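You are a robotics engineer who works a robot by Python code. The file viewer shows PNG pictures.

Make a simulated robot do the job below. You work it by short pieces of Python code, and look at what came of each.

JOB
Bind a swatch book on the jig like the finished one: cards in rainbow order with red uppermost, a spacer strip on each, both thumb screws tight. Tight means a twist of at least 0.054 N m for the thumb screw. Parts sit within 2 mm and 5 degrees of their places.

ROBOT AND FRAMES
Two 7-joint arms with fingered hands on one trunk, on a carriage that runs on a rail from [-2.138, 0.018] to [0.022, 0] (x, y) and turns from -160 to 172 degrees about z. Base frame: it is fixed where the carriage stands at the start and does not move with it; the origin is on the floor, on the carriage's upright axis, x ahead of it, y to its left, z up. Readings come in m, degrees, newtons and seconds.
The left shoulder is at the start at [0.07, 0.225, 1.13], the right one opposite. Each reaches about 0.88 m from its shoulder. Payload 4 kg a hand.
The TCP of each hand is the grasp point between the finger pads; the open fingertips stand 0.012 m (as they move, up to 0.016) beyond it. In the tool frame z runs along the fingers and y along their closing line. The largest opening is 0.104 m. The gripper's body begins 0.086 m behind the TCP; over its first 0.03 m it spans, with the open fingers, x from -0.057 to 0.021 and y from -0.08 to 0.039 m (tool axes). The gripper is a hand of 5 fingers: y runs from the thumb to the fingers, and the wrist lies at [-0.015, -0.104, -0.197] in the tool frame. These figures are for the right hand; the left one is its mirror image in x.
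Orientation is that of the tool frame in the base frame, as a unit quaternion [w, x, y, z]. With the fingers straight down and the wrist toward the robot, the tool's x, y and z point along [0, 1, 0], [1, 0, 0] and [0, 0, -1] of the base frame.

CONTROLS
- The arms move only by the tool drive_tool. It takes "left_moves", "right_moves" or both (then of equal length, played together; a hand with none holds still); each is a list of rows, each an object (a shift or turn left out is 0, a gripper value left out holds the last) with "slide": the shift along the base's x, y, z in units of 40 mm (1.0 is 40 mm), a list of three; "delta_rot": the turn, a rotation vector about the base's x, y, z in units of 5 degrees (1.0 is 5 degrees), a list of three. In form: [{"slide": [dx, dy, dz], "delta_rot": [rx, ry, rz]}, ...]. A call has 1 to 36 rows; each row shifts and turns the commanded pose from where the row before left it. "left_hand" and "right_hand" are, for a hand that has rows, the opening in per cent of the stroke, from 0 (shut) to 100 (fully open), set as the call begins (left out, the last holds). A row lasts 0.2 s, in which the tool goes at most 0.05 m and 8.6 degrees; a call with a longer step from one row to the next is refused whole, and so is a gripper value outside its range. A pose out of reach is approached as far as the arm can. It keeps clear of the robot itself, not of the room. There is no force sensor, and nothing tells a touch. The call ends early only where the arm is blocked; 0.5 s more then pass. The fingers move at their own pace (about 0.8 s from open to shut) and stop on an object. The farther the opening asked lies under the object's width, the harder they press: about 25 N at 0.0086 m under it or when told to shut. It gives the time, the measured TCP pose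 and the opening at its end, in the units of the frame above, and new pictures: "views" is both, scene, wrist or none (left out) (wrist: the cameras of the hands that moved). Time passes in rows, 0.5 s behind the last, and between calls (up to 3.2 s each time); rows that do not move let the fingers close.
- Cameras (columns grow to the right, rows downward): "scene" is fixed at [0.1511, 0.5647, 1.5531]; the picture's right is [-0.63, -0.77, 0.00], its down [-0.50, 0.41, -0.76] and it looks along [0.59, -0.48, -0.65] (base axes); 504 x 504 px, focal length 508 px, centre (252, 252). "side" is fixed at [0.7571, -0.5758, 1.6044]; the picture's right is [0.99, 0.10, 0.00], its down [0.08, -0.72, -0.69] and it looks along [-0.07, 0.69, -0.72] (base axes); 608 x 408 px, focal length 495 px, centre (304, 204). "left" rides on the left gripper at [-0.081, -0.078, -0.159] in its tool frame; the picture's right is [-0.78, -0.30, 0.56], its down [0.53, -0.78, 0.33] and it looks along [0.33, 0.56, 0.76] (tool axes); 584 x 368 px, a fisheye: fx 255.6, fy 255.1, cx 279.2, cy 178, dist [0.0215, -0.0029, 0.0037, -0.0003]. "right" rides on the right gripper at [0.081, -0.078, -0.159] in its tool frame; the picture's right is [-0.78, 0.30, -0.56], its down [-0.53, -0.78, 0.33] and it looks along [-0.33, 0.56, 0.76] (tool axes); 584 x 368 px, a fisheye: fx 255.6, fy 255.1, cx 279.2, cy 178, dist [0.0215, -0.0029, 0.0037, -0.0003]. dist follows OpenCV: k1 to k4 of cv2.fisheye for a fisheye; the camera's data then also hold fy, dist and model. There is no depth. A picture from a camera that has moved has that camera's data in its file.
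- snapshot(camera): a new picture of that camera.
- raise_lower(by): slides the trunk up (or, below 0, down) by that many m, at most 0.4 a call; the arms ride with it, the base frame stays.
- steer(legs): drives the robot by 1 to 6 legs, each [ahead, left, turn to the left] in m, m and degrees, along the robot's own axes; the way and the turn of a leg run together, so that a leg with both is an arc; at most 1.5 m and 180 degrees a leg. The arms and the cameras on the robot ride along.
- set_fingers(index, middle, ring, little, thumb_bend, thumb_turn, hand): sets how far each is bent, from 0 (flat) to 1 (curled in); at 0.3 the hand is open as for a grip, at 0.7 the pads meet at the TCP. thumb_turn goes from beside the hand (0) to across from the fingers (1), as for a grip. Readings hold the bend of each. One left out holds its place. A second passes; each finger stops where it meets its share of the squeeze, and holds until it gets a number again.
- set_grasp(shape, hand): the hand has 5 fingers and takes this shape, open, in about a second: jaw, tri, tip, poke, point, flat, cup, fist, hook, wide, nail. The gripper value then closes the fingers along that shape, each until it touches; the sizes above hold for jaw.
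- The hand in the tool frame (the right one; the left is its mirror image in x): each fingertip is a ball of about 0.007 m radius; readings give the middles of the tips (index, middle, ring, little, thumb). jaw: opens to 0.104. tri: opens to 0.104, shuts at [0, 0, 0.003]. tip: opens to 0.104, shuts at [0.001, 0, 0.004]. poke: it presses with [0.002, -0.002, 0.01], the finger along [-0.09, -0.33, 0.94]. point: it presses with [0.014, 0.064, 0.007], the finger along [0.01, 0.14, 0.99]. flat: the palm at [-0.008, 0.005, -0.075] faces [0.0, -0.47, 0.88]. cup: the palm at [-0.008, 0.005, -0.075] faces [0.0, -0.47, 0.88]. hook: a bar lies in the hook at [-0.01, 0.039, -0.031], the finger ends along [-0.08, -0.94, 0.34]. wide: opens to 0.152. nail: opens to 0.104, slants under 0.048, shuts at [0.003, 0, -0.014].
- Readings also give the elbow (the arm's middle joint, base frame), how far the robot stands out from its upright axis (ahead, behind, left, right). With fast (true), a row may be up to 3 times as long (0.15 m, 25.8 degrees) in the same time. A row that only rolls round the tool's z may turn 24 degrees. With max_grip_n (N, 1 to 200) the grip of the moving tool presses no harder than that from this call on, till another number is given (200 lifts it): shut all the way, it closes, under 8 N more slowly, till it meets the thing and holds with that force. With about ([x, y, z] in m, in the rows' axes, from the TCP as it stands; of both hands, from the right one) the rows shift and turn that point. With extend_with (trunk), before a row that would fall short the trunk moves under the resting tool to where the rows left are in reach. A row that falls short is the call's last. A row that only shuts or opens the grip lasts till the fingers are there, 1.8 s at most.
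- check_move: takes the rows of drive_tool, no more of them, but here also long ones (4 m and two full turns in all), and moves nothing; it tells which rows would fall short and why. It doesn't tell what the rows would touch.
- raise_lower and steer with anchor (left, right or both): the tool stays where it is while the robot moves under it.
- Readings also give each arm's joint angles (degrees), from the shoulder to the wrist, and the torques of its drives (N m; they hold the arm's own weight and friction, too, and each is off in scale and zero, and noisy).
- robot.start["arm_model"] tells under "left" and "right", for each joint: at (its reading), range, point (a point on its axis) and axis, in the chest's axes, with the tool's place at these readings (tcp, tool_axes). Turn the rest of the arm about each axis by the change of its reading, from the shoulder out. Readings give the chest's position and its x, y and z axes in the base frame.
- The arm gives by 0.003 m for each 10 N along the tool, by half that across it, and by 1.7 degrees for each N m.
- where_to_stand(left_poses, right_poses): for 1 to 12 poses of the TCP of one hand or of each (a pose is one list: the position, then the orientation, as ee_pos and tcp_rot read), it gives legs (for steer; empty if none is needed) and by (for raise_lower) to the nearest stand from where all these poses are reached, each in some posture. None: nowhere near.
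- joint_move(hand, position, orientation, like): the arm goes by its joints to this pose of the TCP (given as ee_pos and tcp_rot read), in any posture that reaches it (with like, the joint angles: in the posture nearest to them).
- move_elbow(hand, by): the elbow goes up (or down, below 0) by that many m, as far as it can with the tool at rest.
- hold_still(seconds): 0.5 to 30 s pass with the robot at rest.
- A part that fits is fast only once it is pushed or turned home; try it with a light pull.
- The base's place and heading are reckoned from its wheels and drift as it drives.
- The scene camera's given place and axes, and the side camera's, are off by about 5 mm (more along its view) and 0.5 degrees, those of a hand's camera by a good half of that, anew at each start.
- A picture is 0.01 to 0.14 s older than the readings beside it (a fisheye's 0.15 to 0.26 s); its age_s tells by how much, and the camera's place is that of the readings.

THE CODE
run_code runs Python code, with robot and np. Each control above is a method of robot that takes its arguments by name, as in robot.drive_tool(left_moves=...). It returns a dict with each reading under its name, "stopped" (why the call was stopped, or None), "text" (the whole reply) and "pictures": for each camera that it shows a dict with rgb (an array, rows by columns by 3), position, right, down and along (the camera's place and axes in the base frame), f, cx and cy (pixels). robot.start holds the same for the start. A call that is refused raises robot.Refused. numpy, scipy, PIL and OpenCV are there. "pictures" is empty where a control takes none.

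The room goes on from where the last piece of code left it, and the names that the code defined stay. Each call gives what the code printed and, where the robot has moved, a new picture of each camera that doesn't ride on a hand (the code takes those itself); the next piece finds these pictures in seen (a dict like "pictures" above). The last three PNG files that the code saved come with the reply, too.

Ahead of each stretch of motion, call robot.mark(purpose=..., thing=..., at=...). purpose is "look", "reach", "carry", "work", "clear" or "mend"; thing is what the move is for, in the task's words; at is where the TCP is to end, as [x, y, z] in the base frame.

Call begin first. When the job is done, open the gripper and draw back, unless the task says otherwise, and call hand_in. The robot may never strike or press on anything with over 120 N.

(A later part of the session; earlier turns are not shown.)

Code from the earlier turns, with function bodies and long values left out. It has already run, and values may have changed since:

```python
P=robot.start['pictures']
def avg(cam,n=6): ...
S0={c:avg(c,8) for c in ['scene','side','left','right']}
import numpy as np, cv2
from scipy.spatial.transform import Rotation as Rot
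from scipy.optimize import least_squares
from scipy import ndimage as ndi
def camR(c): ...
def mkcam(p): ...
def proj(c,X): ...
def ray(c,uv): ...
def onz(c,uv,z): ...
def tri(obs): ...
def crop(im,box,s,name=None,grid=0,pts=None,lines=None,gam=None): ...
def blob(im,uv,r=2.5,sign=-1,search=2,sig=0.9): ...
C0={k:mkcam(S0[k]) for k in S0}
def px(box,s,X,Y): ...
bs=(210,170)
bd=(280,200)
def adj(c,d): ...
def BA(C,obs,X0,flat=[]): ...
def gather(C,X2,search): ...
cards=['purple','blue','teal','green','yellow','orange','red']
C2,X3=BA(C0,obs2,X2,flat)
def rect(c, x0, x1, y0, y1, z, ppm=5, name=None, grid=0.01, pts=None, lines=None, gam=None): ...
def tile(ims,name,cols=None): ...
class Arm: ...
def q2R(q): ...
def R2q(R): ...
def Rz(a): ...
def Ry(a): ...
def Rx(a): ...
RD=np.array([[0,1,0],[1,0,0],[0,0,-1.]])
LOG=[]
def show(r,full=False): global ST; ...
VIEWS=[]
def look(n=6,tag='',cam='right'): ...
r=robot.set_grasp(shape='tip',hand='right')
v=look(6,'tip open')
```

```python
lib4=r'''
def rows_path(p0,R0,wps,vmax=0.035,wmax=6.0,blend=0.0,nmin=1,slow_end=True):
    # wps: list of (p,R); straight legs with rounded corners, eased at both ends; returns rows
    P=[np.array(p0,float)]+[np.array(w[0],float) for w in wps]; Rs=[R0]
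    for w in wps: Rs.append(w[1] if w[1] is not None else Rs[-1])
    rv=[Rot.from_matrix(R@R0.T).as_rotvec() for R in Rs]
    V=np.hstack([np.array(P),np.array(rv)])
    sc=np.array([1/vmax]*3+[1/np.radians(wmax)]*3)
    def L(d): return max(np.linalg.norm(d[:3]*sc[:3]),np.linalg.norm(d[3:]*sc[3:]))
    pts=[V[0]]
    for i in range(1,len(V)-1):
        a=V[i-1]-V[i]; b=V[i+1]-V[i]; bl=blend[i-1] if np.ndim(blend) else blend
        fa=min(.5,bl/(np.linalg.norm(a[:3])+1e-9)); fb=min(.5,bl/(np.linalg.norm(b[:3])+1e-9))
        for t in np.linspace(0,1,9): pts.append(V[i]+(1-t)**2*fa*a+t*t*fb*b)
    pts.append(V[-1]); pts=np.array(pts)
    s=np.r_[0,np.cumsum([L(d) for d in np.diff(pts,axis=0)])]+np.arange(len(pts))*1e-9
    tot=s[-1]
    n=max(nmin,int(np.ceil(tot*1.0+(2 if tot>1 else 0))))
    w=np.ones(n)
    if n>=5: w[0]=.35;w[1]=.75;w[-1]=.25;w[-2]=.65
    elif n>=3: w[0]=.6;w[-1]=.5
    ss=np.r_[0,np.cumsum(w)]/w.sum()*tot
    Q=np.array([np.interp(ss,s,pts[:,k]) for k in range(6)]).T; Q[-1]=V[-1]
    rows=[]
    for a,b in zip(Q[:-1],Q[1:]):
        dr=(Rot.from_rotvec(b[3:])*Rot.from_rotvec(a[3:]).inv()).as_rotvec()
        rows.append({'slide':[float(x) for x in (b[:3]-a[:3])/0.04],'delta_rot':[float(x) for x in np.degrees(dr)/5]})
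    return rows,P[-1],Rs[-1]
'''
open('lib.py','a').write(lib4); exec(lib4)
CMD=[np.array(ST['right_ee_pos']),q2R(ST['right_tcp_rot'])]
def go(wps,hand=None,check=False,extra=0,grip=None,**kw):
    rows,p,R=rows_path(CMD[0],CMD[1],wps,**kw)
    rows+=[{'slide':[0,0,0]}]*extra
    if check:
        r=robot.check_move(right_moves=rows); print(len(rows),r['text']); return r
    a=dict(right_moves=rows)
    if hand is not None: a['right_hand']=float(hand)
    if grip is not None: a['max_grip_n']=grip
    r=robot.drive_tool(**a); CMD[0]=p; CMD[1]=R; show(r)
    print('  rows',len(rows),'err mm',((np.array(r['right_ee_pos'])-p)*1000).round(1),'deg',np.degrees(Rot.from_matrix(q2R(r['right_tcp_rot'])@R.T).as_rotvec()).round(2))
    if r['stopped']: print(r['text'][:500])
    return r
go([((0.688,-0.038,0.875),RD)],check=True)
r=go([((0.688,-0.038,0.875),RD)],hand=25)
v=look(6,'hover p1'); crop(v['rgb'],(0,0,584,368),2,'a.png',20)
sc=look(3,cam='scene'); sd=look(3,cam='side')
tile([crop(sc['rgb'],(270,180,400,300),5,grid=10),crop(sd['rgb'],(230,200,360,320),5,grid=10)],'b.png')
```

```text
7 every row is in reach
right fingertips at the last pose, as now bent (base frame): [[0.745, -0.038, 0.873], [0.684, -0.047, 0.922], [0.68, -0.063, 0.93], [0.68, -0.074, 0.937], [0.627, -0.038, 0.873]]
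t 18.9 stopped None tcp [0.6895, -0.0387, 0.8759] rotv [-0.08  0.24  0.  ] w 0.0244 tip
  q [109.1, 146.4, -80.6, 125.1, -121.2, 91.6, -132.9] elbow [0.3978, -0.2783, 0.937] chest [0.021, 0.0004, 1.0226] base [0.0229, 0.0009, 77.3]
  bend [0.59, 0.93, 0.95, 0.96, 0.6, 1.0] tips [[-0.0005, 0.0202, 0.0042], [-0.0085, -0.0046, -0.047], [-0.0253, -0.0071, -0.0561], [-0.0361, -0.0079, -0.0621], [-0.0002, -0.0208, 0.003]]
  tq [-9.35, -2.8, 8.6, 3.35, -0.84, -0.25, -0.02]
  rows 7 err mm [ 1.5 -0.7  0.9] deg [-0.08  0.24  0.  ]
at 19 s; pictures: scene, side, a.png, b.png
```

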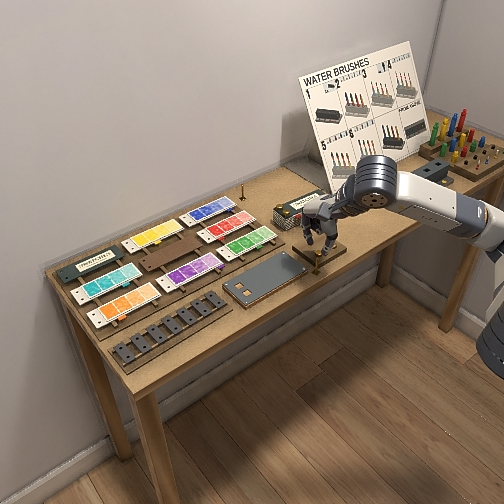

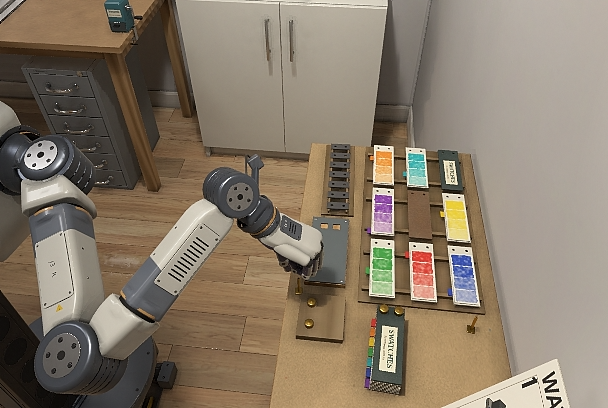

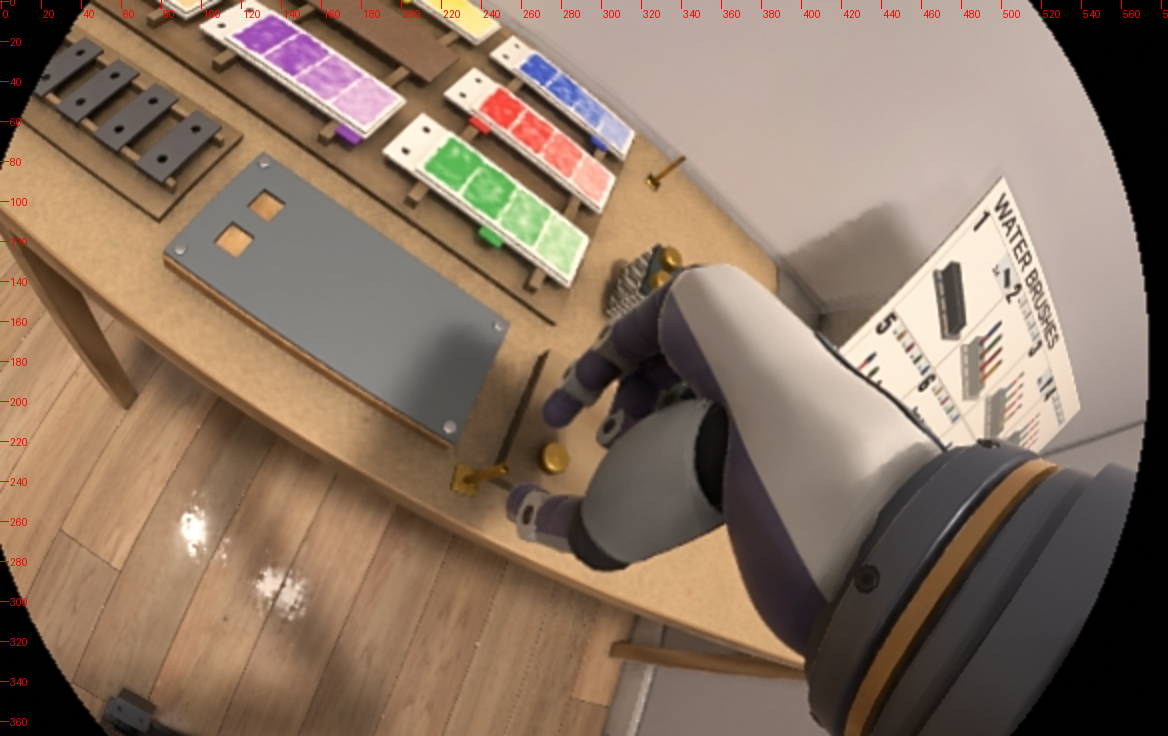

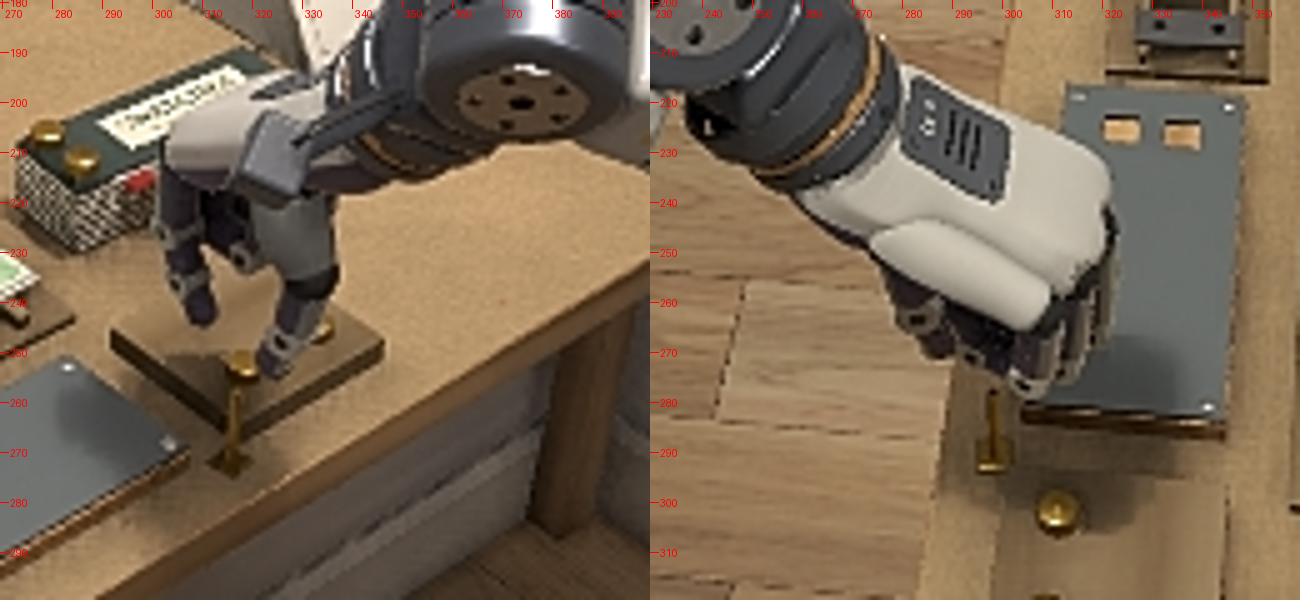

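```python
def pnp(c,XU,sp=.005,sr=1.0,verbose=True):
    X=np.array([x for x,u,s in XU]);U=np.array([u for x,u,s in XU]);S=np.array([s for x,u,s in XU])[:,None]
    s=least_squares(lambda d:np.r_[((proj(adj(c,d),X)-U)/S).ravel(),d[:3]/sp,d[3:]/np.radians(sr)],np.zeros(6),x_scale=.001,loss='soft_l1',f_scale=1.5)
    c2=adj(c,s.x); e=proj(c2,X)-U
    if verbose: print('pnp n',len(X),'d mm',(s.x[:3]*1000).round(2),'deg',np.degrees(s.x[3:]).round(2),'rms',np.sqrt((e**2).mean()).round(2))
    return c2,e
v=VIEWS[-1]
names=[k for k in X3 if '_' in k or k[0]=='j']
crop(v['rgb'],(10,10,270,140),5,'a.png',10,pts=proj(v,np.array([X3[k] for k in names])))
crop(v['rgb'],(200,170,320,280),10,'b.png',10,gam=.7)
crop(v['rgb'],(60,55,150,140),12,'c.png',10)
```

```text
at 19 s; pictures: a.png, b.png, c.png
```

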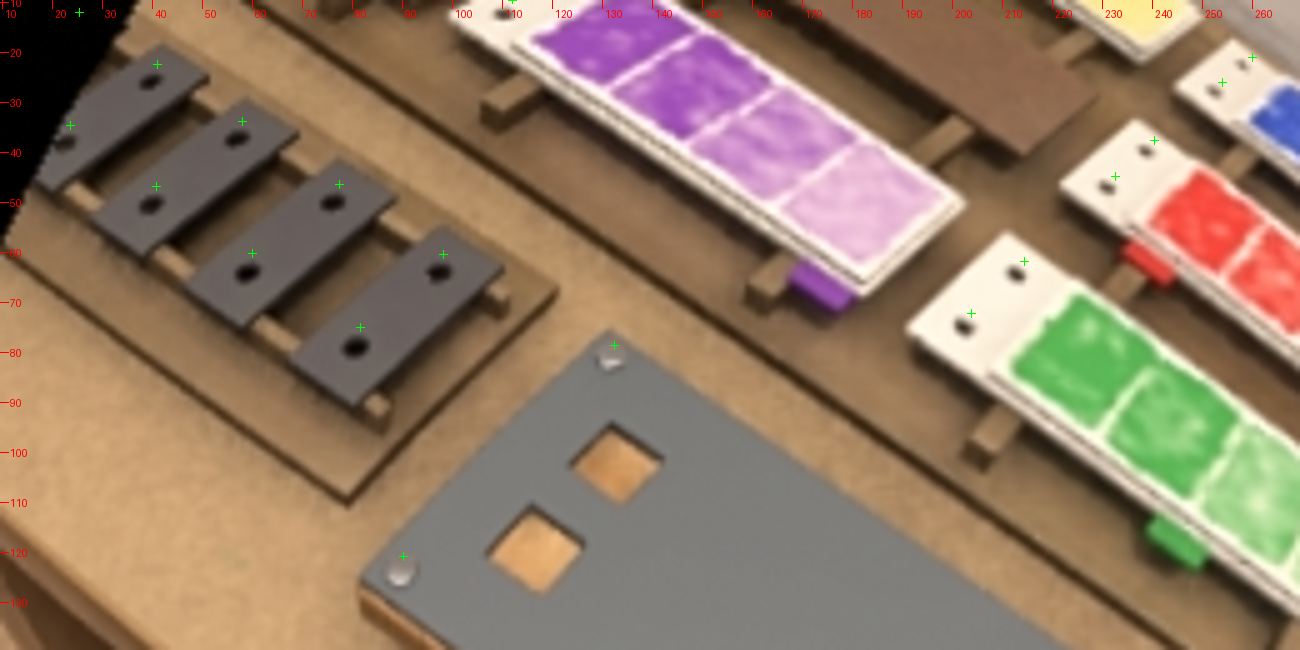

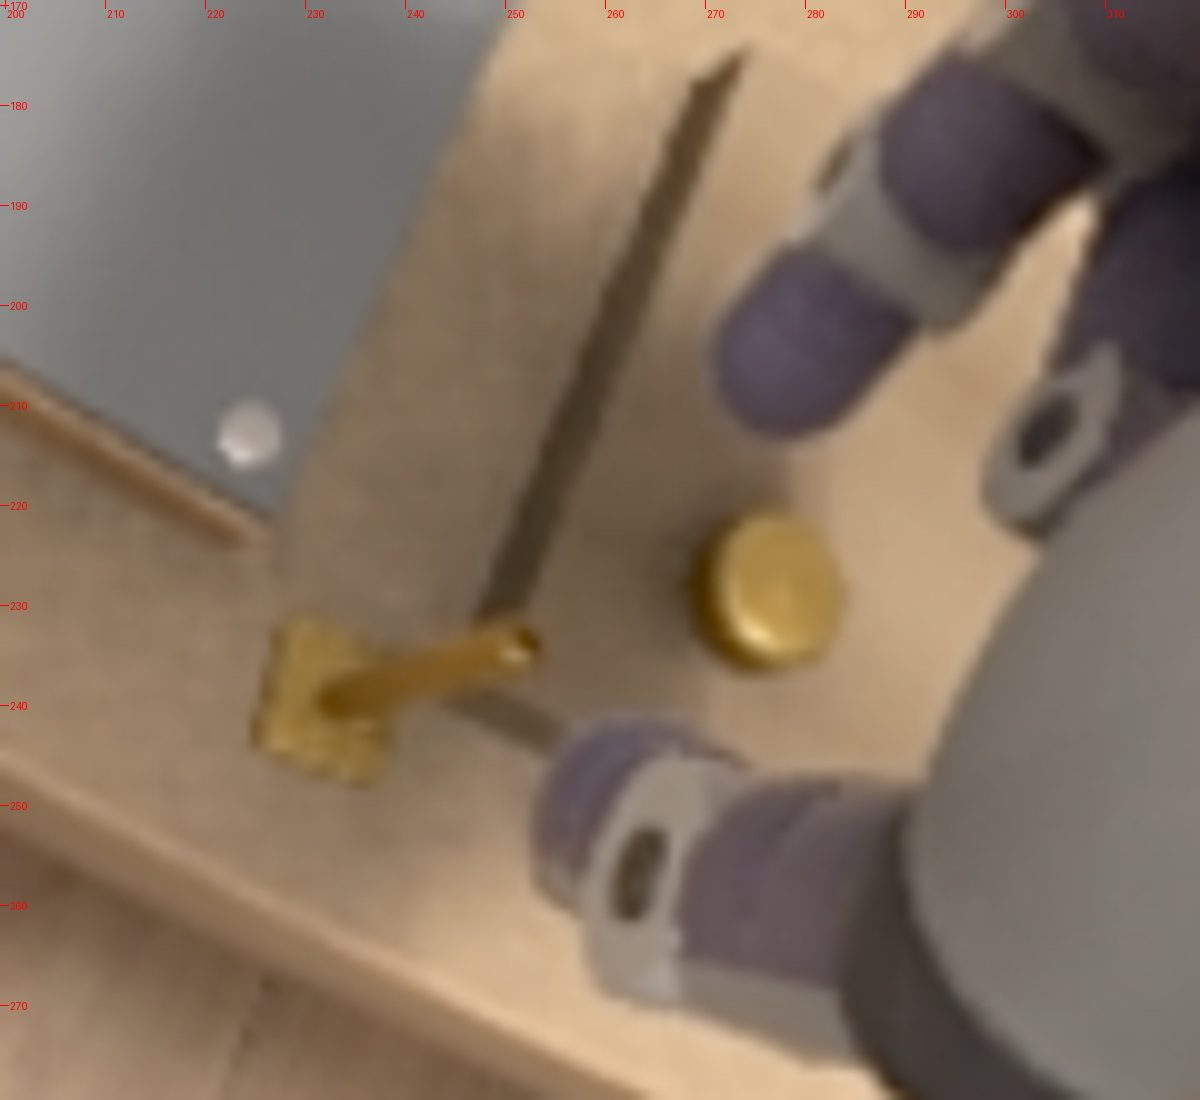

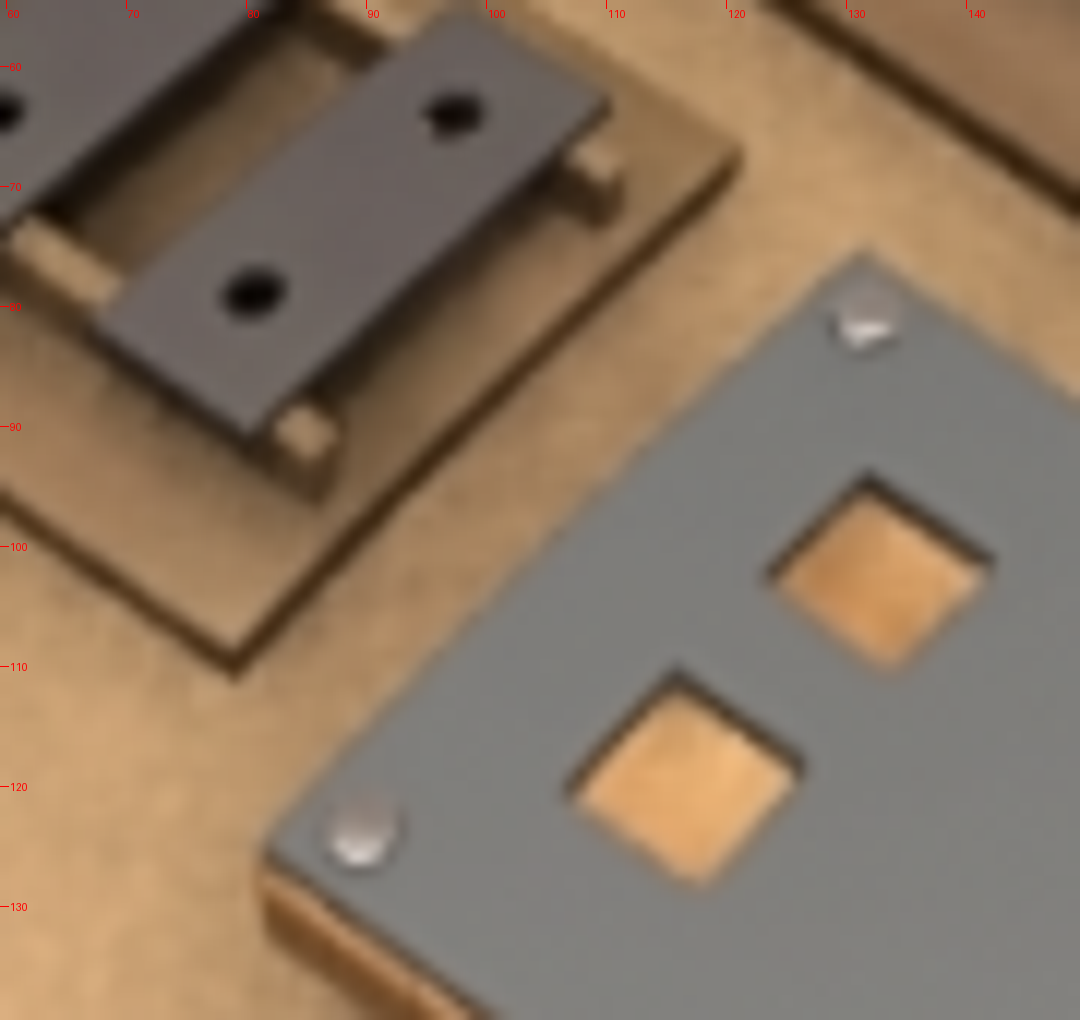

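```python
lib5=r'''
from scipy.special import erf
def gray(c):
    if 'g' not in c: c['g']=(c['f32'] if 'f32' in c else c['rgb'].astype(np.float32)).mean(2)
    return c['g']
def disc(c,X,r=.0027,sign=-1,search=2.0,out=.0062,Rp=None):
    # finds a dark (or bright) disc lying level at X; returns pixel centre, contrast, radius, rms
    g=gray(c); X=np.array(X,float); uv=proj(c,X); Rp=np.eye(3) if Rp is None else Rp
    if (X-c['t'])@c['R'][2]<0.01: return None
    J=np.array([proj(c,X+Rp[:,0]*1e-3)-uv,proj(c,X+Rp[:,1]*1e-3)-uv]).T/1e-3
    s=np.linalg.svd(J)[1]; W=int(max(s[0]*out,3)+search+3)
    x0,y0=int(round(uv[0])),int(round(uv[1]))
    if x0-W<0 or y0-W<0 or x0+W>=g.shape[1] or y0+W>=g.shape[0]:
        W=min(x0,y0,g.shape[1]-1-x0,g.shape[0]-1-y0)
        if W<max(s[0]*r+2,4): return None
    p=g[y0-W:y0+W+1,x0-W:x0+W+1]; yy,xx=np.mgrid[y0-W:y0+W+1,x0-W:x0+W+1]; Ji=np.linalg.inv(J)
    sg=max(.7,np.sqrt(s[0]*s[1])*r*.55); D=sign*(ndi.gaussian_filter(p,sg)-ndi.gaussian_filter(p,sg*1.8))
    i=np.argmax(np.where(np.hypot(xx-uv[0],yy-uv[1])<=max(search,.75),D,-1e9)); c0=np.array([xx.flat[i],yy.flat[i]],float)
    d=np.stack([xx-c0[0],yy-c0[1]],-1); m=(np.linalg.norm(d@Ji.T,axis=-1)<=out)|(np.linalg.norm(d,axis=-1)<=2.3)
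    P=np.stack([xx[m],yy[m]],-1).astype(float); val=p[m]
    if len(val)<12: return None
    small=s[1]*r<1.6
    def f(q):
        e=(P-q[:2]); w=e@Ji.T; rho=np.linalg.norm(w,axis=1)+1e-9
        if small:
            S=J@J.T*(r/2)**2+np.eye(2)*q[4]**2; sh=np.exp(-.5*np.sum(e@np.linalg.inv(S)*e,1))
        else:
            gr=np.linalg.norm((w/rho[:,None])@Ji,axis=1)+1e-9; sh=.5*(1-erf((rho-q[5]*1e-3)/gr/(np.sqrt(2)*q[4])))
        return np.r_[q[2]+q[3]*sh-val,(q[5]*1e-3-r)/2e-4,(q[4]-.8)*3]
    bg=np.percentile(val,70 if sign<0 else 30)
    o=least_squares(f,[c0[0],c0[1],bg,p.flat[i]-bg,.8,r*1e3]); q=o.x; rms=np.sqrt(np.mean(o.fun[:-2]**2))
    return dict(uv=q[:2],amp=q[3]*sign,r=q[5],sig=q[4],rms=rms,off=q[:2]-uv,bg=q[2])
def handcam(v,he):
    # he: 6 numbers, the mount's correction in tool axes
    c=dict(v); c['t']=v['tcp']+v['Rt']@(HE0t+he[:3]); c['R']=HE0R@Rot.from_rotvec(he[3:]).as_matrix().T@v['Rt'].T; return c
'''
open('lib.py','a').write(lib5); exec(lib5)
for v in VIEWS: print(v['tag'],v['Rt'].T@(v['t']-v['tcp']),(v['R']@v['Rt']).round(4).tolist())
HE0t=np.mean([v['Rt'].T@(v['t']-v['tcp']) for v in VIEWS],0); HE0R=Rot.from_matrix([v['R']@v['Rt'] for v in VIEWS]).mean().as_matrix()
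MAP={k:X3[k].copy() for k in names}
def feats(c,search=2.,keys=None,verbose=False):
    o={}
    for k in (keys or MAP):
        if k in GONE: continue
        j=k[0]=='j'
        d=disc(c,MAP[k],r=.003 if j else .0027,sign=1 if j else -1,search=search,out=.0052 if j else .0062)
        if verbose and d: print(k,d)
        if d and d['amp']>15 and d['rms']<d['amp']*(.22 if j else .12) and np.linalg.norm(d['off'])<search+.5 and .3<d['sig']<1.5: o[k]=d
    return o
GONE=set()
for v in VIEWS:
    c=v
    for s in (5,2):
        o=feats(c,s); c,e=pnp(c,[(MAP[k],d['uv'],.5 if k[0]=='j' else .15) for k,d in o.items()])
    v['obs']=o; v['pnp']=c
    print(v['tag'],'cam shift',((c['t']-v['t'])*1000).round(2),{k:(round(d['r'],2),ee.round(1).tolist()) for (k,d),ee in zip(o.items(),e)})
```

```text
after turn [ 0.08117346 -0.07754865 -0.16002099] [[-0.7772, 0.2968, -0.5548], [-0.5333, -0.7786, 0.3306], [-0.3338, 0.5529, 0.7635]]
tip open [ 0.08087347 -0.07755106 -0.16022099] [[-0.7759, 0.2993, -0.5554], [-0.5356, -0.7777, 0.3291], [-0.3334, 0.5528, 0.7637]]
hover p1 [ 0.07967399 -0.07947803 -0.15967704] [[-0.7761, 0.2958, -0.557], [-0.5353, -0.7759, 0.3339], [-0.3334, 0.5573, 0.7605]]
pnp n 36 d mm [ 2.58  0.08 -0.52] deg [-0.   -0.26 -0.14] rms 0.09
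pnp n 36 d mm [ 0.02 -0.01  0.01] deg [0. 0. 0.] rms 0.09
after turn cam shift [ 2.6   0.07 -0.51] {'orange_a': (np.float64(2.7), [0.0, -0.0]), 'orange_b': (np.float64(2.7), [-0.1, 0.1]), 'teal_a': (np.float64(2.7), [0.2, 0.0]), 'teal_b': (np.float64(2.7), [0.1, -0.0]), 'front_a': (np.float64(2.7), [0.1, -0.1]), 'front_b': (np.float64(2.7), [-0.2, -0.2]), 'purple_a': (np.float64(2.7), [-0.0, 0.1]), 'purple_b': (np.float64(2.7), [0.1, -0.0]), 'back_a': (np.float64(2.7), [-0.1, 0.0]), 'back_b': (np.float64(2.7), [0.0, 0.1]), 'yellow_a': (np.float64(2.7), [-0.0, 0.0]), 'yellow_b': (np.float64(2.7), [-0.1, 0.1]), 'green_a': (np.float64(2.7), [-0.0, -0.1]), 'green_b': (np.float64(2.7), [0.0, 0.0]), 'red_a': (np.float64(2.7), [0.0, -0.0]), 'red_b': (np.float64(2.7), [0.0, -0.0]), 'blue_a': (np.float64(2.7), [-0.1, 0.0]), 'blue_b': (np.float64(2.7), [0.0, -0.1]), 'sp6_a': (np.float64(2.7), [-0.1, 0.0]), 'sp6_b': (np.float64(2.7), [0.1, 0.0]), 'sp5_a': (np.float64(2.7), [0.0, -0.0]), 'sp5_b': (np.float64(2.7), [-0.1, 0.0]), 'sp4_a': (np.float64(2.7), [-0.1, 0.0]), 'sp4_b': (np.float64(2.7), [0.1, 0.0]), 'sp3_a': (np.float64(2.7), [-0.0, -0.1]), 'sp3_b': (np.float64(2.7), [0.0, 0.0]), 'sp2_a': (np.float64(2.7), [0.0, -0.0]), 'sp2_b': (np.float64(2.7), [0.0, -0.0]), 'sp1_a': (np.float64(2.7), [0.0, 0.2]), 'sp1_b': (np.float64(2.7), [0.1, 0.0]), 'sp0_a': (np.float64(2.7), [-0.1, -0.1]), 'sp0_b': (np.float64(2.7), [-0.1, -0.0]), 'j1': (np.float64(3.0), [-0.2, 0.1]), 'j2': (np.float64(3.0), [0.2, -0.2]), 'j3': (np.float64(3.0), [0.2, 0.0]), 'j4': (np.float64(3.0), [-0.1, 0.1])}
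pnp n 32 d mm [1.27 0.43 0.61] deg [ 0.03 -0.29 -0.37] rms 0.09
pnp n 32 d mm [-0.    0.01  0.  ] deg [-0.  0. -0.] rms 0.09
tip open cam shift [1.27 0.44 0.62] {'orange_a': (np.float64(2.7), [-0.1, 0.0]), 'orange_b': (np.float64(2.7), [-0.1, 0.0]), 'teal_a': (np.float64(2.7), [0.1, 0.1]), 'teal_b': (np.float64(2.7), [0.1, -0.1]), 'purple_a': (np.float64(2.7), [0.1, 0.0]), 'purple_b': (np.float64(2.7), [-0.1, -0.1]), 'back_a': (np.float64(2.7), [-0.0, -0.0]), 'back_b': (np.float64(2.7), [0.0, 0.0]), 'yellow_a': (np.float64(2.7), [0.2, -0.0]), 'yellow_b': (np.float64(2.7), [-0.2, 0.0]), 'green_a': (np.float64(2.7), [-0.1, 0.1]), 'green_b': (np.float64(2.7), [-0.0, -0.1]), 'red_a': (np.float64(2.7), [0.1, 0.0]), 'red_b': (np.float64(2.7), [0.0, -0.1]), 'blue_a': (np.float64(2.7), [-0.1, 0.0]), 'blue_b': (np.float64(2.7), [0.1, 0.0]), 'sp6_a': (np.float64(2.7), [-0.1, 0.0]), 'sp6_b': (np.float64(2.7), [0.0, 0.0]), 'sp5_a': (np.float64(2.7), [-0.0, 0.0]), 'sp5_b': (np.float64(2.7), [-0.1, 0.0]), 'sp4_a': (np.float64(2.7), [-0.1, 0.0]), 'sp4_b': (np.float64(2.7), [-0.0, 0.0]), 'sp3_a': (np.float64(2.7), [0.1, -0.1]), 'sp3_b': (np.float64(2.7), [0.1, -0.1]), 'sp2_a': (np.float64(2.7), [-0.0, 0.0]), 'sp2_b': (np.float64(2.7), [0.0, -0.0]), 'sp1_a': (np.float64(2.7), [0.0, -0.0]), 'sp1_b': (np.float64(2.7), [0.2, 0.1]), 'sp0_a': (np.float64(2.7), [0.0, -0.0]), 'sp0_b': (np.float64(2.7), [-0.1, 0.1]), 'j2': (np.float64(1.91), [0.3, -0.1]), 'j4': (np.float64(3.07), [-0.3, 0.1])}
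pnp n 17 d mm [1.17 2.18 3.34] deg [-0.12 -0.09 -0.32] rms 0.17
pnp n 18 d mm [0.01 0.01 0.03] deg [-0.  0.  0.] rms 0.17
hover p1 cam shift [1.18 2.19 3.37] {'purple_a': (np.float64(2.7), [0.1, -0.1]), 'purple_b': (np.float64(2.7), [-0.0, -0.0]), 'green_a': (np.float64(2.7), [0.0, -0.0]), 'green_b': (np.float64(2.7), [-0.0, -0.0]), 'red_a': (np.float64(2.7), [-0.1, -0.1]), 'red_b': (np.float64(2.7), [0.1, 0.0]), 'blue_a': (np.float64(2.7), [-0.2, 0.0]), 'blue_b': (np.float64(2.7), [0.2, 0.2]), 'sp3_b': (np.float64(2.7), [-0.0, -0.0]), 'sp2_a': (np.float64(2.65), [-0.1, 0.1]), 'sp2_b': (np.float64(2.7), [0.0, -0.0]), 'sp1_a': (np.float64(2.47), [0.1, 0.0]), 'sp1_b': (np.float64(2.57), [0.1, 0.0]), 'sp0_a': (np.float64(2.54), [0.1, -0.1]), 'sp0_b': (np.float64(2.46), [-0.1, 0.0]), 'j1': (np.float64(1.42), [-0.3, 0.3]), 'j3': (np.float64(1.72), [-0.0, -0.4]), 'j4': (np.float64(3.02), [-0.1, 0.7])}
at 19 s; pictures: none, as the robot has not moved
```

```python
np.set_printoptions(suppress=True,legacy='1.25')
HE0t=np.array([.081,-.078,-.159]); HE0R=camR(P['right'])@q2R(robot.start['right_tcp_rot'])
print(HE0R.round(4))
def fixv(v):
    v['tcp_r']=v['tcp']; v['Rt']=v['R'].T@HE0R; v['tcp']=v['t']-v['Rt']@HE0t
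for v in VIEWS: fixv(v); print(v['tag'],v['tcp'].round(4),v['tcp_r'],np.degrees(Rot.from_matrix(v['Rt']@RD.T).as_rotvec()).round(2))
_look=look
def look(n=6,tag='',cam='right'):
    c=_look(n,tag,cam)
    if cam=='right': fixv(c)
    return c
FIX={}
for k in ('scene','side','left','right'):
    c=dict(C2[k]); c['f32']=S0[k]['f32']; c['obs']=feats(c,1.5); c['nom']=C0[k]; FIX[k]=c; print(k,len(c['obs']))
from scipy.sparse import lil_matrix
def GBA(views,he0=np.zeros(6),verbose=True):
    keys=list(MAP); ki={k:i for i,k in enumerate(keys)}; fk=list(FIX); nv=len(views)
    def un(x): return x[:6],x[6:6+6*len(fk)].reshape(-1,6),x[6+6*len(fk):6+6*len(fk)+6*nv].reshape(-1,6),x[6+6*len(fk)+6*nv:].reshape(-1,3)
    def ob(c): 
        ks=[k for k in c['obs'] if k in ki]; return np.array([ki[k] for k in ks],int),np.array([c['obs'][k]['uv'] for k in ks]).reshape(-1,2),np.array([c['obs'][k].get('s',.6 if k[0]=='j' else .12) for k in ks])[:,None]
    OF=[ob(FIX[k]) for k in fk]; OV=[ob(v) for v in views]
    grp=[[ki[k+'_'+a] for k in cards for a in 'ab'],[ki['sp%d_%s'%(i,a)] for i in range(7) for a in 'ab'],[ki[k] for k in keys if k[0]=='j'],[ki[k] for k in ('back_a','back_b','front_a','front_b')]]
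    pairs=np.array([[ki[k],ki[k[:-1]+'b']] for k in keys if k.endswith('_a')])
    Xi=np.array([MAP[k] for k in keys])
    def f(x):
        he,df,dv,X=un(x); r=[he[:3]/.003,he[3:]/np.radians(.3),((X-Xi)/.02).ravel()]
        for k,d,(i,u,s) in zip(fk,df,OF):
            r.append(((proj(adj(FIX[k]['nom'],d),X[i])-u)/s).ravel()); r.append(d[:3]/.007); r.append(d[3:]/np.radians(.6))
        for v,d,(i,u,s) in zip(views,dv,OV):
            r.append(((proj(adj(handcam(v,he),d),X[i])-u)/s).ravel()); r.append(d[:3]/.0005); r.append(d[3:]/np.radians(.1))
        for g in grp: z=X[g,2]; r.append((z-z.mean())/.00015)
        r.append((np.linalg.norm(X[pairs[:,0]]-X[pairs[:,1]],axis=1)-.026)/.0001)
        return np.concatenate(r)
    df0=[np.r_[FIX[k]['t']-FIX[k]['nom']['t'],Rot.from_matrix(FIX[k]['R'].T@FIX[k]['nom']['R']).as_rotvec()] for k in fk]
    x0=np.r_[he0,np.ravel(df0),np.zeros(6*nv),Xi.ravel()]
    s=least_squares(f,x0,x_scale=.001,loss='soft_l1',f_scale=2,max_nfev=40); he,df,dv,X=un(s.x)
    cov=np.linalg.inv(s.jac.T@s.jac)
    if verbose:
        print('he',(he[:3]*1000).round(2),np.degrees(he[3:]).round(2),'sd',(np.sqrt(np.diag(cov))[:3]*1000).round(2))
        for k,d in zip(fk,df): print(k,(d[:3]*1000).round(1),np.degrees(d[3:]).round(2))
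        for v,d in zip(views,dv): print(v['tag'],len(v['obs']),(d[:3]*1000).round(2),np.degrees(d[3:]).round(2))
        print('map shift',((X-Xi).mean(0)*1000).round(2))
    for k,d in zip(fk,df):
        c=adj(FIX[k]['nom'],d); FIX[k]['R']=c['R']; FIX[k]['t']=c['t']; C2[k]['R']=c['R']; C2[k]['t']=c['t']
    for v,d in zip(views,dv): v['pnp']=adj(handcam(v,he),d)
    for k in keys: MAP[k]=X[ki[k]]
    return he
HE=GBA(VIEWS)
for k in MAP: print(k,MAP[k].round(4),end='; ')
v=VIEWS[-1]; c=v['pnp']
ct=dict(c); ct['t']=HE0t+HE[:3]; ct['R']=HE0R@Rot.from_rotvec(HE[3:]).as_matrix().T
crop(v['rgb'],(200,170,320,280),8,'a.png',10,gam=.7,pts=proj(ct,v['tips'][[0,4]]))
tile([rect(c,.668,.708,-.06,-.02,.802,14,grid=.005,gam=.7),rect(c,.705,.765,.10,.145,.8155,14,grid=.005)],'b.png')
```

```text
[[-0.775   0.2945 -0.5591]
 [-0.5352 -0.7764  0.3329]
 [-0.3361  0.5572  0.7593]]
after turn [ 0.6344 -0.0404  1.1294] [ 0.6349 -0.0411  1.1291] [0.2  0.14 0.52]
tip open [ 0.635  -0.0409  1.0241] [ 0.6355 -0.0413  1.0236] [0.13 0.21 0.66]
hover p1 [ 0.6881 -0.0395  0.8763] [ 0.6895 -0.0387  0.8759] [0.07 0.27 0.07]
scene 18
side 13
left 25
right 35
he [ 0.54  0.76 -1.42] [-0.15 -0.09  0.27] sd [1.94 1.94 2.01]
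scene [-4.  2. -6.] [0.58 0.09 0.47]
side [ 0.9 -2.1  1.1] [-0.04  0.23 -0.03]
left [-1.2 -0.9  1.2] [0.22 0.38 0.14]
right [ 0.8 -1.   1.1] [-0.03 -0.09 -0.21]
after turn 36 [ 0.92  0.04 -0.78] [-0.07 -0.04  0.1 ]
tip open 32 [-0.22 -0.35 -0.15] [ 0.02 -0.06 -0.11]
hover p1 18 [-0.49  0.32  1.32] [ 0.03  0.08 -0.02]
map shift [-0.41 -0.43 -1.26]
orange_a [0.8383 0.3902 0.8158]; orange_b [0.8644 0.3898 0.8158]; teal_a [0.9164 0.3892 0.8158]; teal_b [0.9424 0.3887 0.8159]; front_a [0.9948 0.388  0.8165]; front_b [1.0208 0.3877 0.8165]; purple_a [0.8363 0.2371 0.8158]; purple_b [0.8623 0.2366 0.8158]; back_a [0.9144 0.236  0.8166]; back_b [0.9404 0.2356 0.8165]; yellow_a [0.9924 0.2348 0.8158]; yellow_b [1.0184 0.2344 0.8158]; green_a [0.834  0.0837 0.8158]; green_b [0.86   0.0834 0.8158]; red_a [0.9122 0.0827 0.8158]; red_b [0.9382 0.0823 0.8159]; blue_a [0.9905 0.0814 0.8158]; blue_b [1.0165 0.0813 0.8158]; sp6_a [0.7313 0.3871 0.8149]; sp6_b [0.7573 0.3878 0.815 ]; sp5_a [0.732  0.353  0.8149]; sp5_b [0.7581 0.3537 0.815 ]; sp4_a [0.7329 0.3191 0.8149]; sp4_b [0.7589 0.3197 0.815 ]; sp3_a [0.7337 0.2851 0.8149]; sp3_b [0.7597 0.2857 0.8149]; sp2_a [0.7345 0.251  0.8149]; sp2_b [0.7606 0.2517 0.815 ]; sp1_a [0.7353 0.2169 0.8149]; sp1_b [0.7614 0.2176 0.815 ]; sp0_a [0.7362 0.1829 0.8149]; sp0_b [0.7623 0.1835 0.8149]; j1 [0.7693 0.1388 0.8132]; j2 [0.7028 0.1392 0.8132]; j3 [ 0.768  -0.0172  0.8132]; j4 [ 0.7026 -0.017   0.8132];
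at 19 s; pictures: a.png, b.png
```

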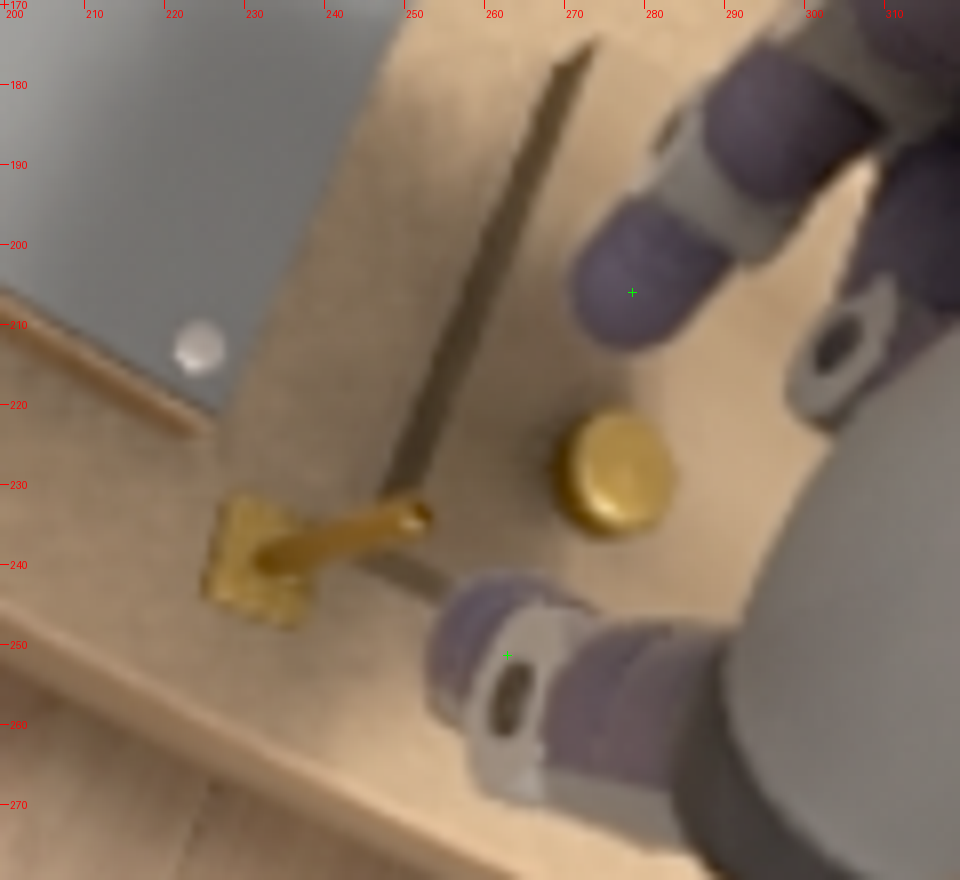

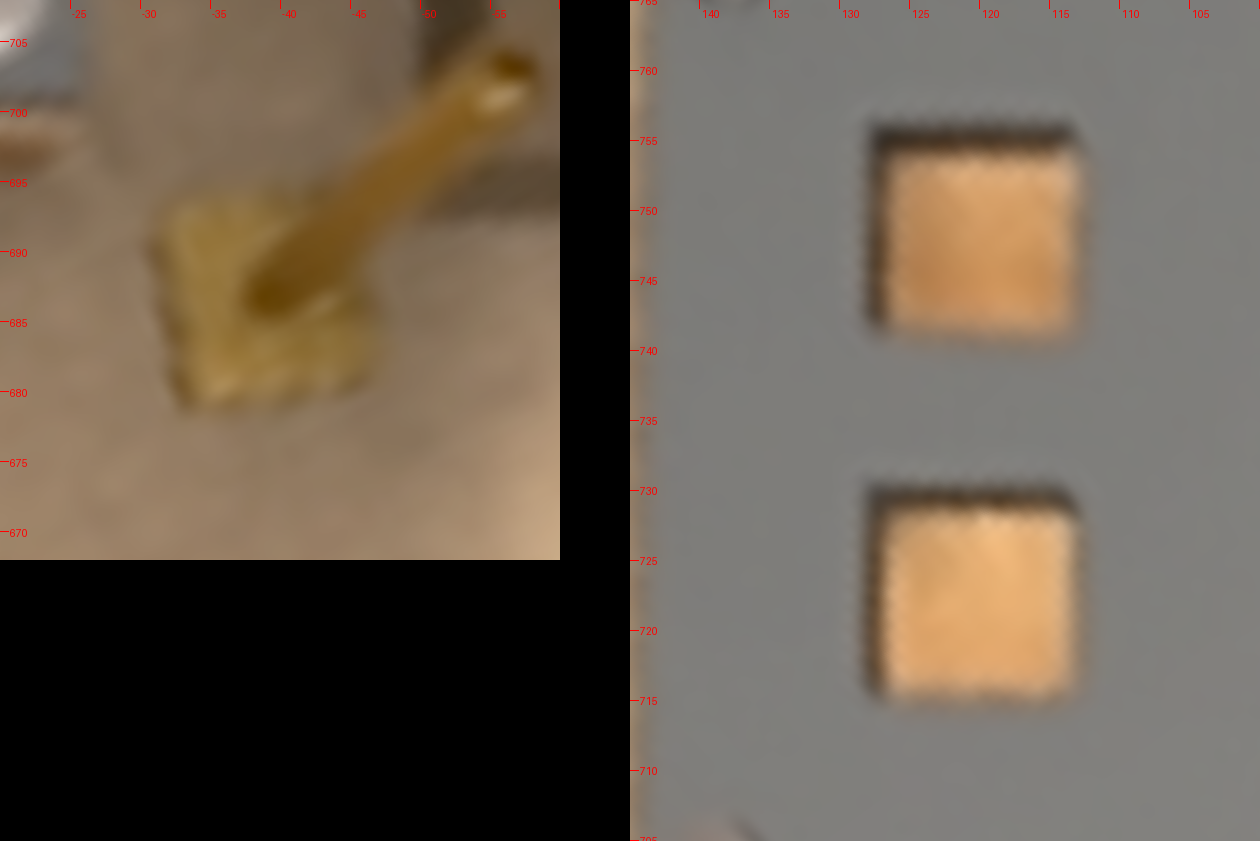

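```python
def sq(cx,cy,a,yaw,z,b=None):
    b=b or a
    return np.array([[cx,cy,z]]*5)+np.array([[a,b,0],[a,-b,0],[-a,-b,0],[-a,b,0],[a,b,0]])/2@Rz(yaw).T
def chroma(c):
    f=c['f32']; y=(f[...,0]+f[...,1])/2; s=1-f[...,2]/(y+1); c2=dict(c); c2['rgb']=np.repeat(np.clip((s-.15)/.6*255,0,255)[...,None],3,2).astype(np.uint8); return c2
cs=[VIEWS[2]['pnp'],VIEWS[1]['pnp'],FIX['side'],FIX['scene']]
ims=[rect(c,.673,.701,-.053,-.025,.8005,11,grid=.005,gam=.7) for c in cs]+[rect(chroma(c),.673,.701,-.053,-.025,.8005,11,grid=.005,lines=[sq(.6872,-.0392,.0135,10,0)]) for c in cs]
ims+=[rect(c,.993,1.021,-.103,-.075,.8005,11,grid=.005,gam=.7) for c in cs]+[rect(chroma(c),.993,1.021,-.103,-.075,.8005,11,grid=.005) for c in cs]
tile(ims,'a.png',4)
# heights of post top etc.
o=[(VIEWS[2]['pnp'],np.array([251.2,233.9])),(FIX['scene'],px(bs,8,860,706)),(FIX['side'],px(bd,6,110,468))]
print(tri(o))
tile([crop(VIEWS[2]['rgb'],(220,222,260,252),16,gam=.7,grid=5),crop(VIEWS[2]['rgb'],(315,70,355,100),16,gam=.7,grid=5)],'b.png')
```

```text
(array([ 0.68676553, -0.03884301,  0.842427  ]), [array([ 0.01, -0.07]), array([0.1 , 0.06]), array([-0.05,  0.  ])])
at 19 s; pictures: a.png, b.png
```

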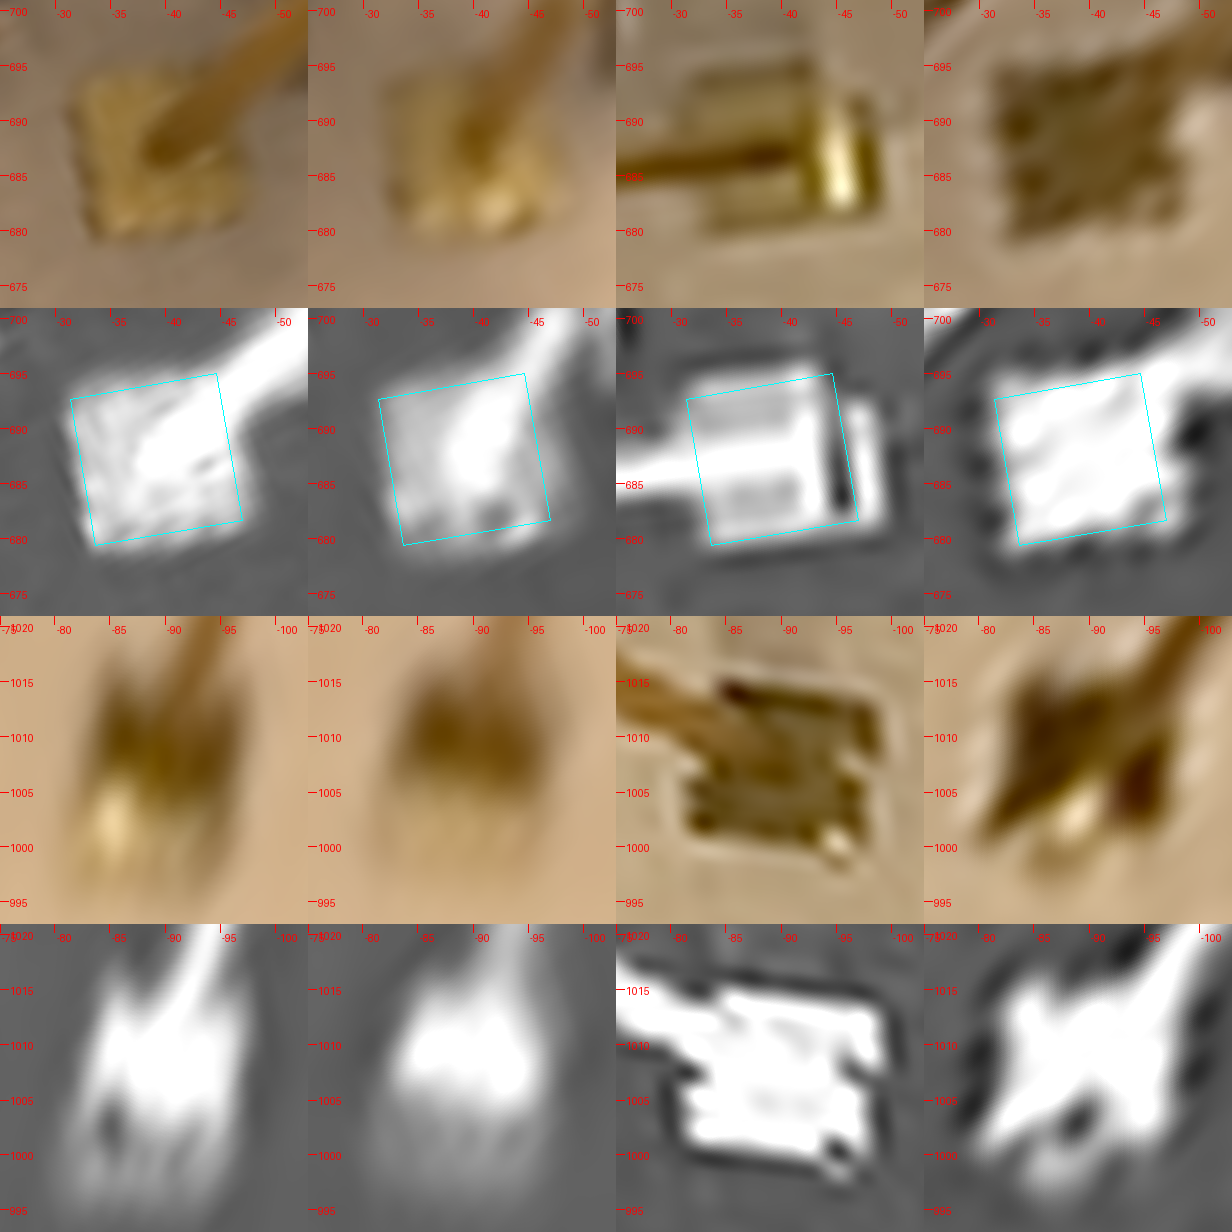

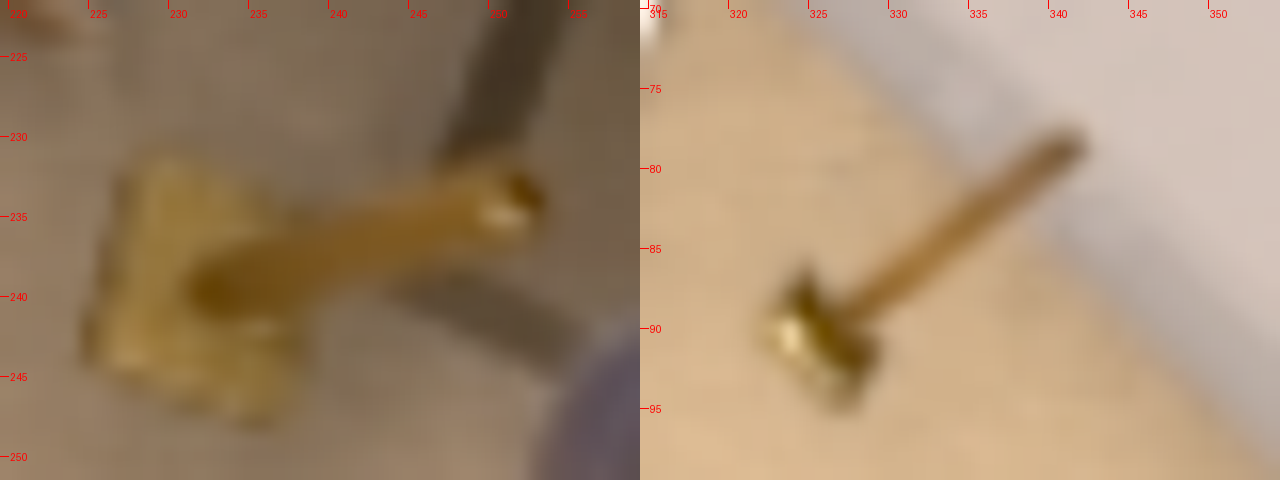

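```python
def locate(v,verbose=True,extra=[]):
    c0=handcam(v,HE); c=c0
    for s in (3.5,1.5):
        o=feats(c,s); XU=[(MAP[k],d['uv'],.7 if k[0]=='j' else .12) for k,d in o.items()]+extra
        c,e=pnp(c0,XU,sp=.001,sr=.12,verbose=verbose and s<2) if XU else (c0,None)
    v['obs']=o; v['pnp']=c
    Rc=HE0R@Rot.from_rotvec(HE[3:]).as_matrix().T
    v['Rtrue']=c['R'].T@Rc; v['ptrue']=c['t']-v['Rtrue']@(HE0t+HE[:3])
    if verbose: print('true tcp',v['ptrue'].round(4),'true-cmd',((v['ptrue']-CMD[0])*1000).round(2),np.degrees(Rot.from_matrix(v['Rtrue']@CMD[1].T).as_rotvec()).round(2),'read-cmd',((v['tcp']-CMD[0])*1000).round(2))
    return c
def toolcam(v):
    ct=dict(v); ct['t']=HE0t+HE[:3]; ct['R']=HE0R@Rot.from_rotvec(HE[3:]).as_matrix().T; return ct
locate(VIEWS[-1])
r=go([(CMD[0]+[-.0005,.0005,-.038],RD)],vmax=.015)
v=look(6,'at p1'); c=locate(v)
p1=np.array([.6870,-.0390,0])
crop(v['rgb'],(220,180,320,280),8,'a.png',10,gam=.7,pts=np.vstack([proj(toolcam(v),v['tips'][[0,4]]),proj(toolcam(v),[[0,0,.0037]])]),lines=[proj(c,[p1+[0,0,.801],p1+[0,0,.8424]]),proj(c,sq(.687,-.039,.014,9.5,.801))])
sc=look(3,cam='scene'); sd=look(3,cam='side')
tw=v['ptrue']+v['tips'][[0,4]]@v['Rtrue'].T
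tile([crop(sc['rgb'],(290,230,350,290),10,grid=10,pts=proj(sc,tw)),crop(sd['rgb'],(270,245,330,305),10,grid=10,pts=proj(sd,tw))],'b.png')
print(tw)
```

```text
pnp n 18 d mm [-0.45  0.46  1.51] deg [ 0.    0.1  -0.03] rms 0.08
true tcp [ 0.6873 -0.0391  0.8777] true-cmd [-0.72 -1.08  2.71] [0.07 0.37 0.05] read-cmd [ 0.06 -1.51  1.34]
t 20.3 stopped None tcp [0.6876, -0.0349, 0.8404] rotv [-0.08  1.54  0.16] w 0.0243 tip
  q [153.2, 146.7, -89.2, 125.2, -148.0, 115.0, -159.5] elbow [0.4278, -0.1445, 0.7807] chest [0.0211, 0.0002, 1.024] base [0.0229, 0.0009, 77.3]
  bend [0.59, 0.93, 0.95, 0.96, 0.6, 1.0] tips [[-0.0005, 0.0202, 0.0042], [-0.0085, -0.0046, -0.047], [-0.0253, -0.0071, -0.0561], [-0.0361, -0.0079, -0.0621], [-0.0002, -0.0208, 0.003]]
  tq [-6.09, -8.17, 4.98, 5.02, -0.51, -0.26, -0.04]
  rows 5 err mm [0.1 2.6 3.4] deg [-0.08  1.54  0.16]
pnp n 9 d mm [ 7.14 -3.46  1.02] deg [1.16 1.13 0.1 ] rms 0.55
true tcp [ 0.6912 -0.0349  0.8383] true-cmd [3.75 2.61 1.3 ] [1.18 2.94 0.25] read-cmd [-0.3   2.62  3.28]
[[ 0.7112067  -0.03520844  0.83305545]
 [ 0.6703217  -0.0351305   0.8363631 ]]
at 20 s; pictures: scene, side, a.png, b.png
```

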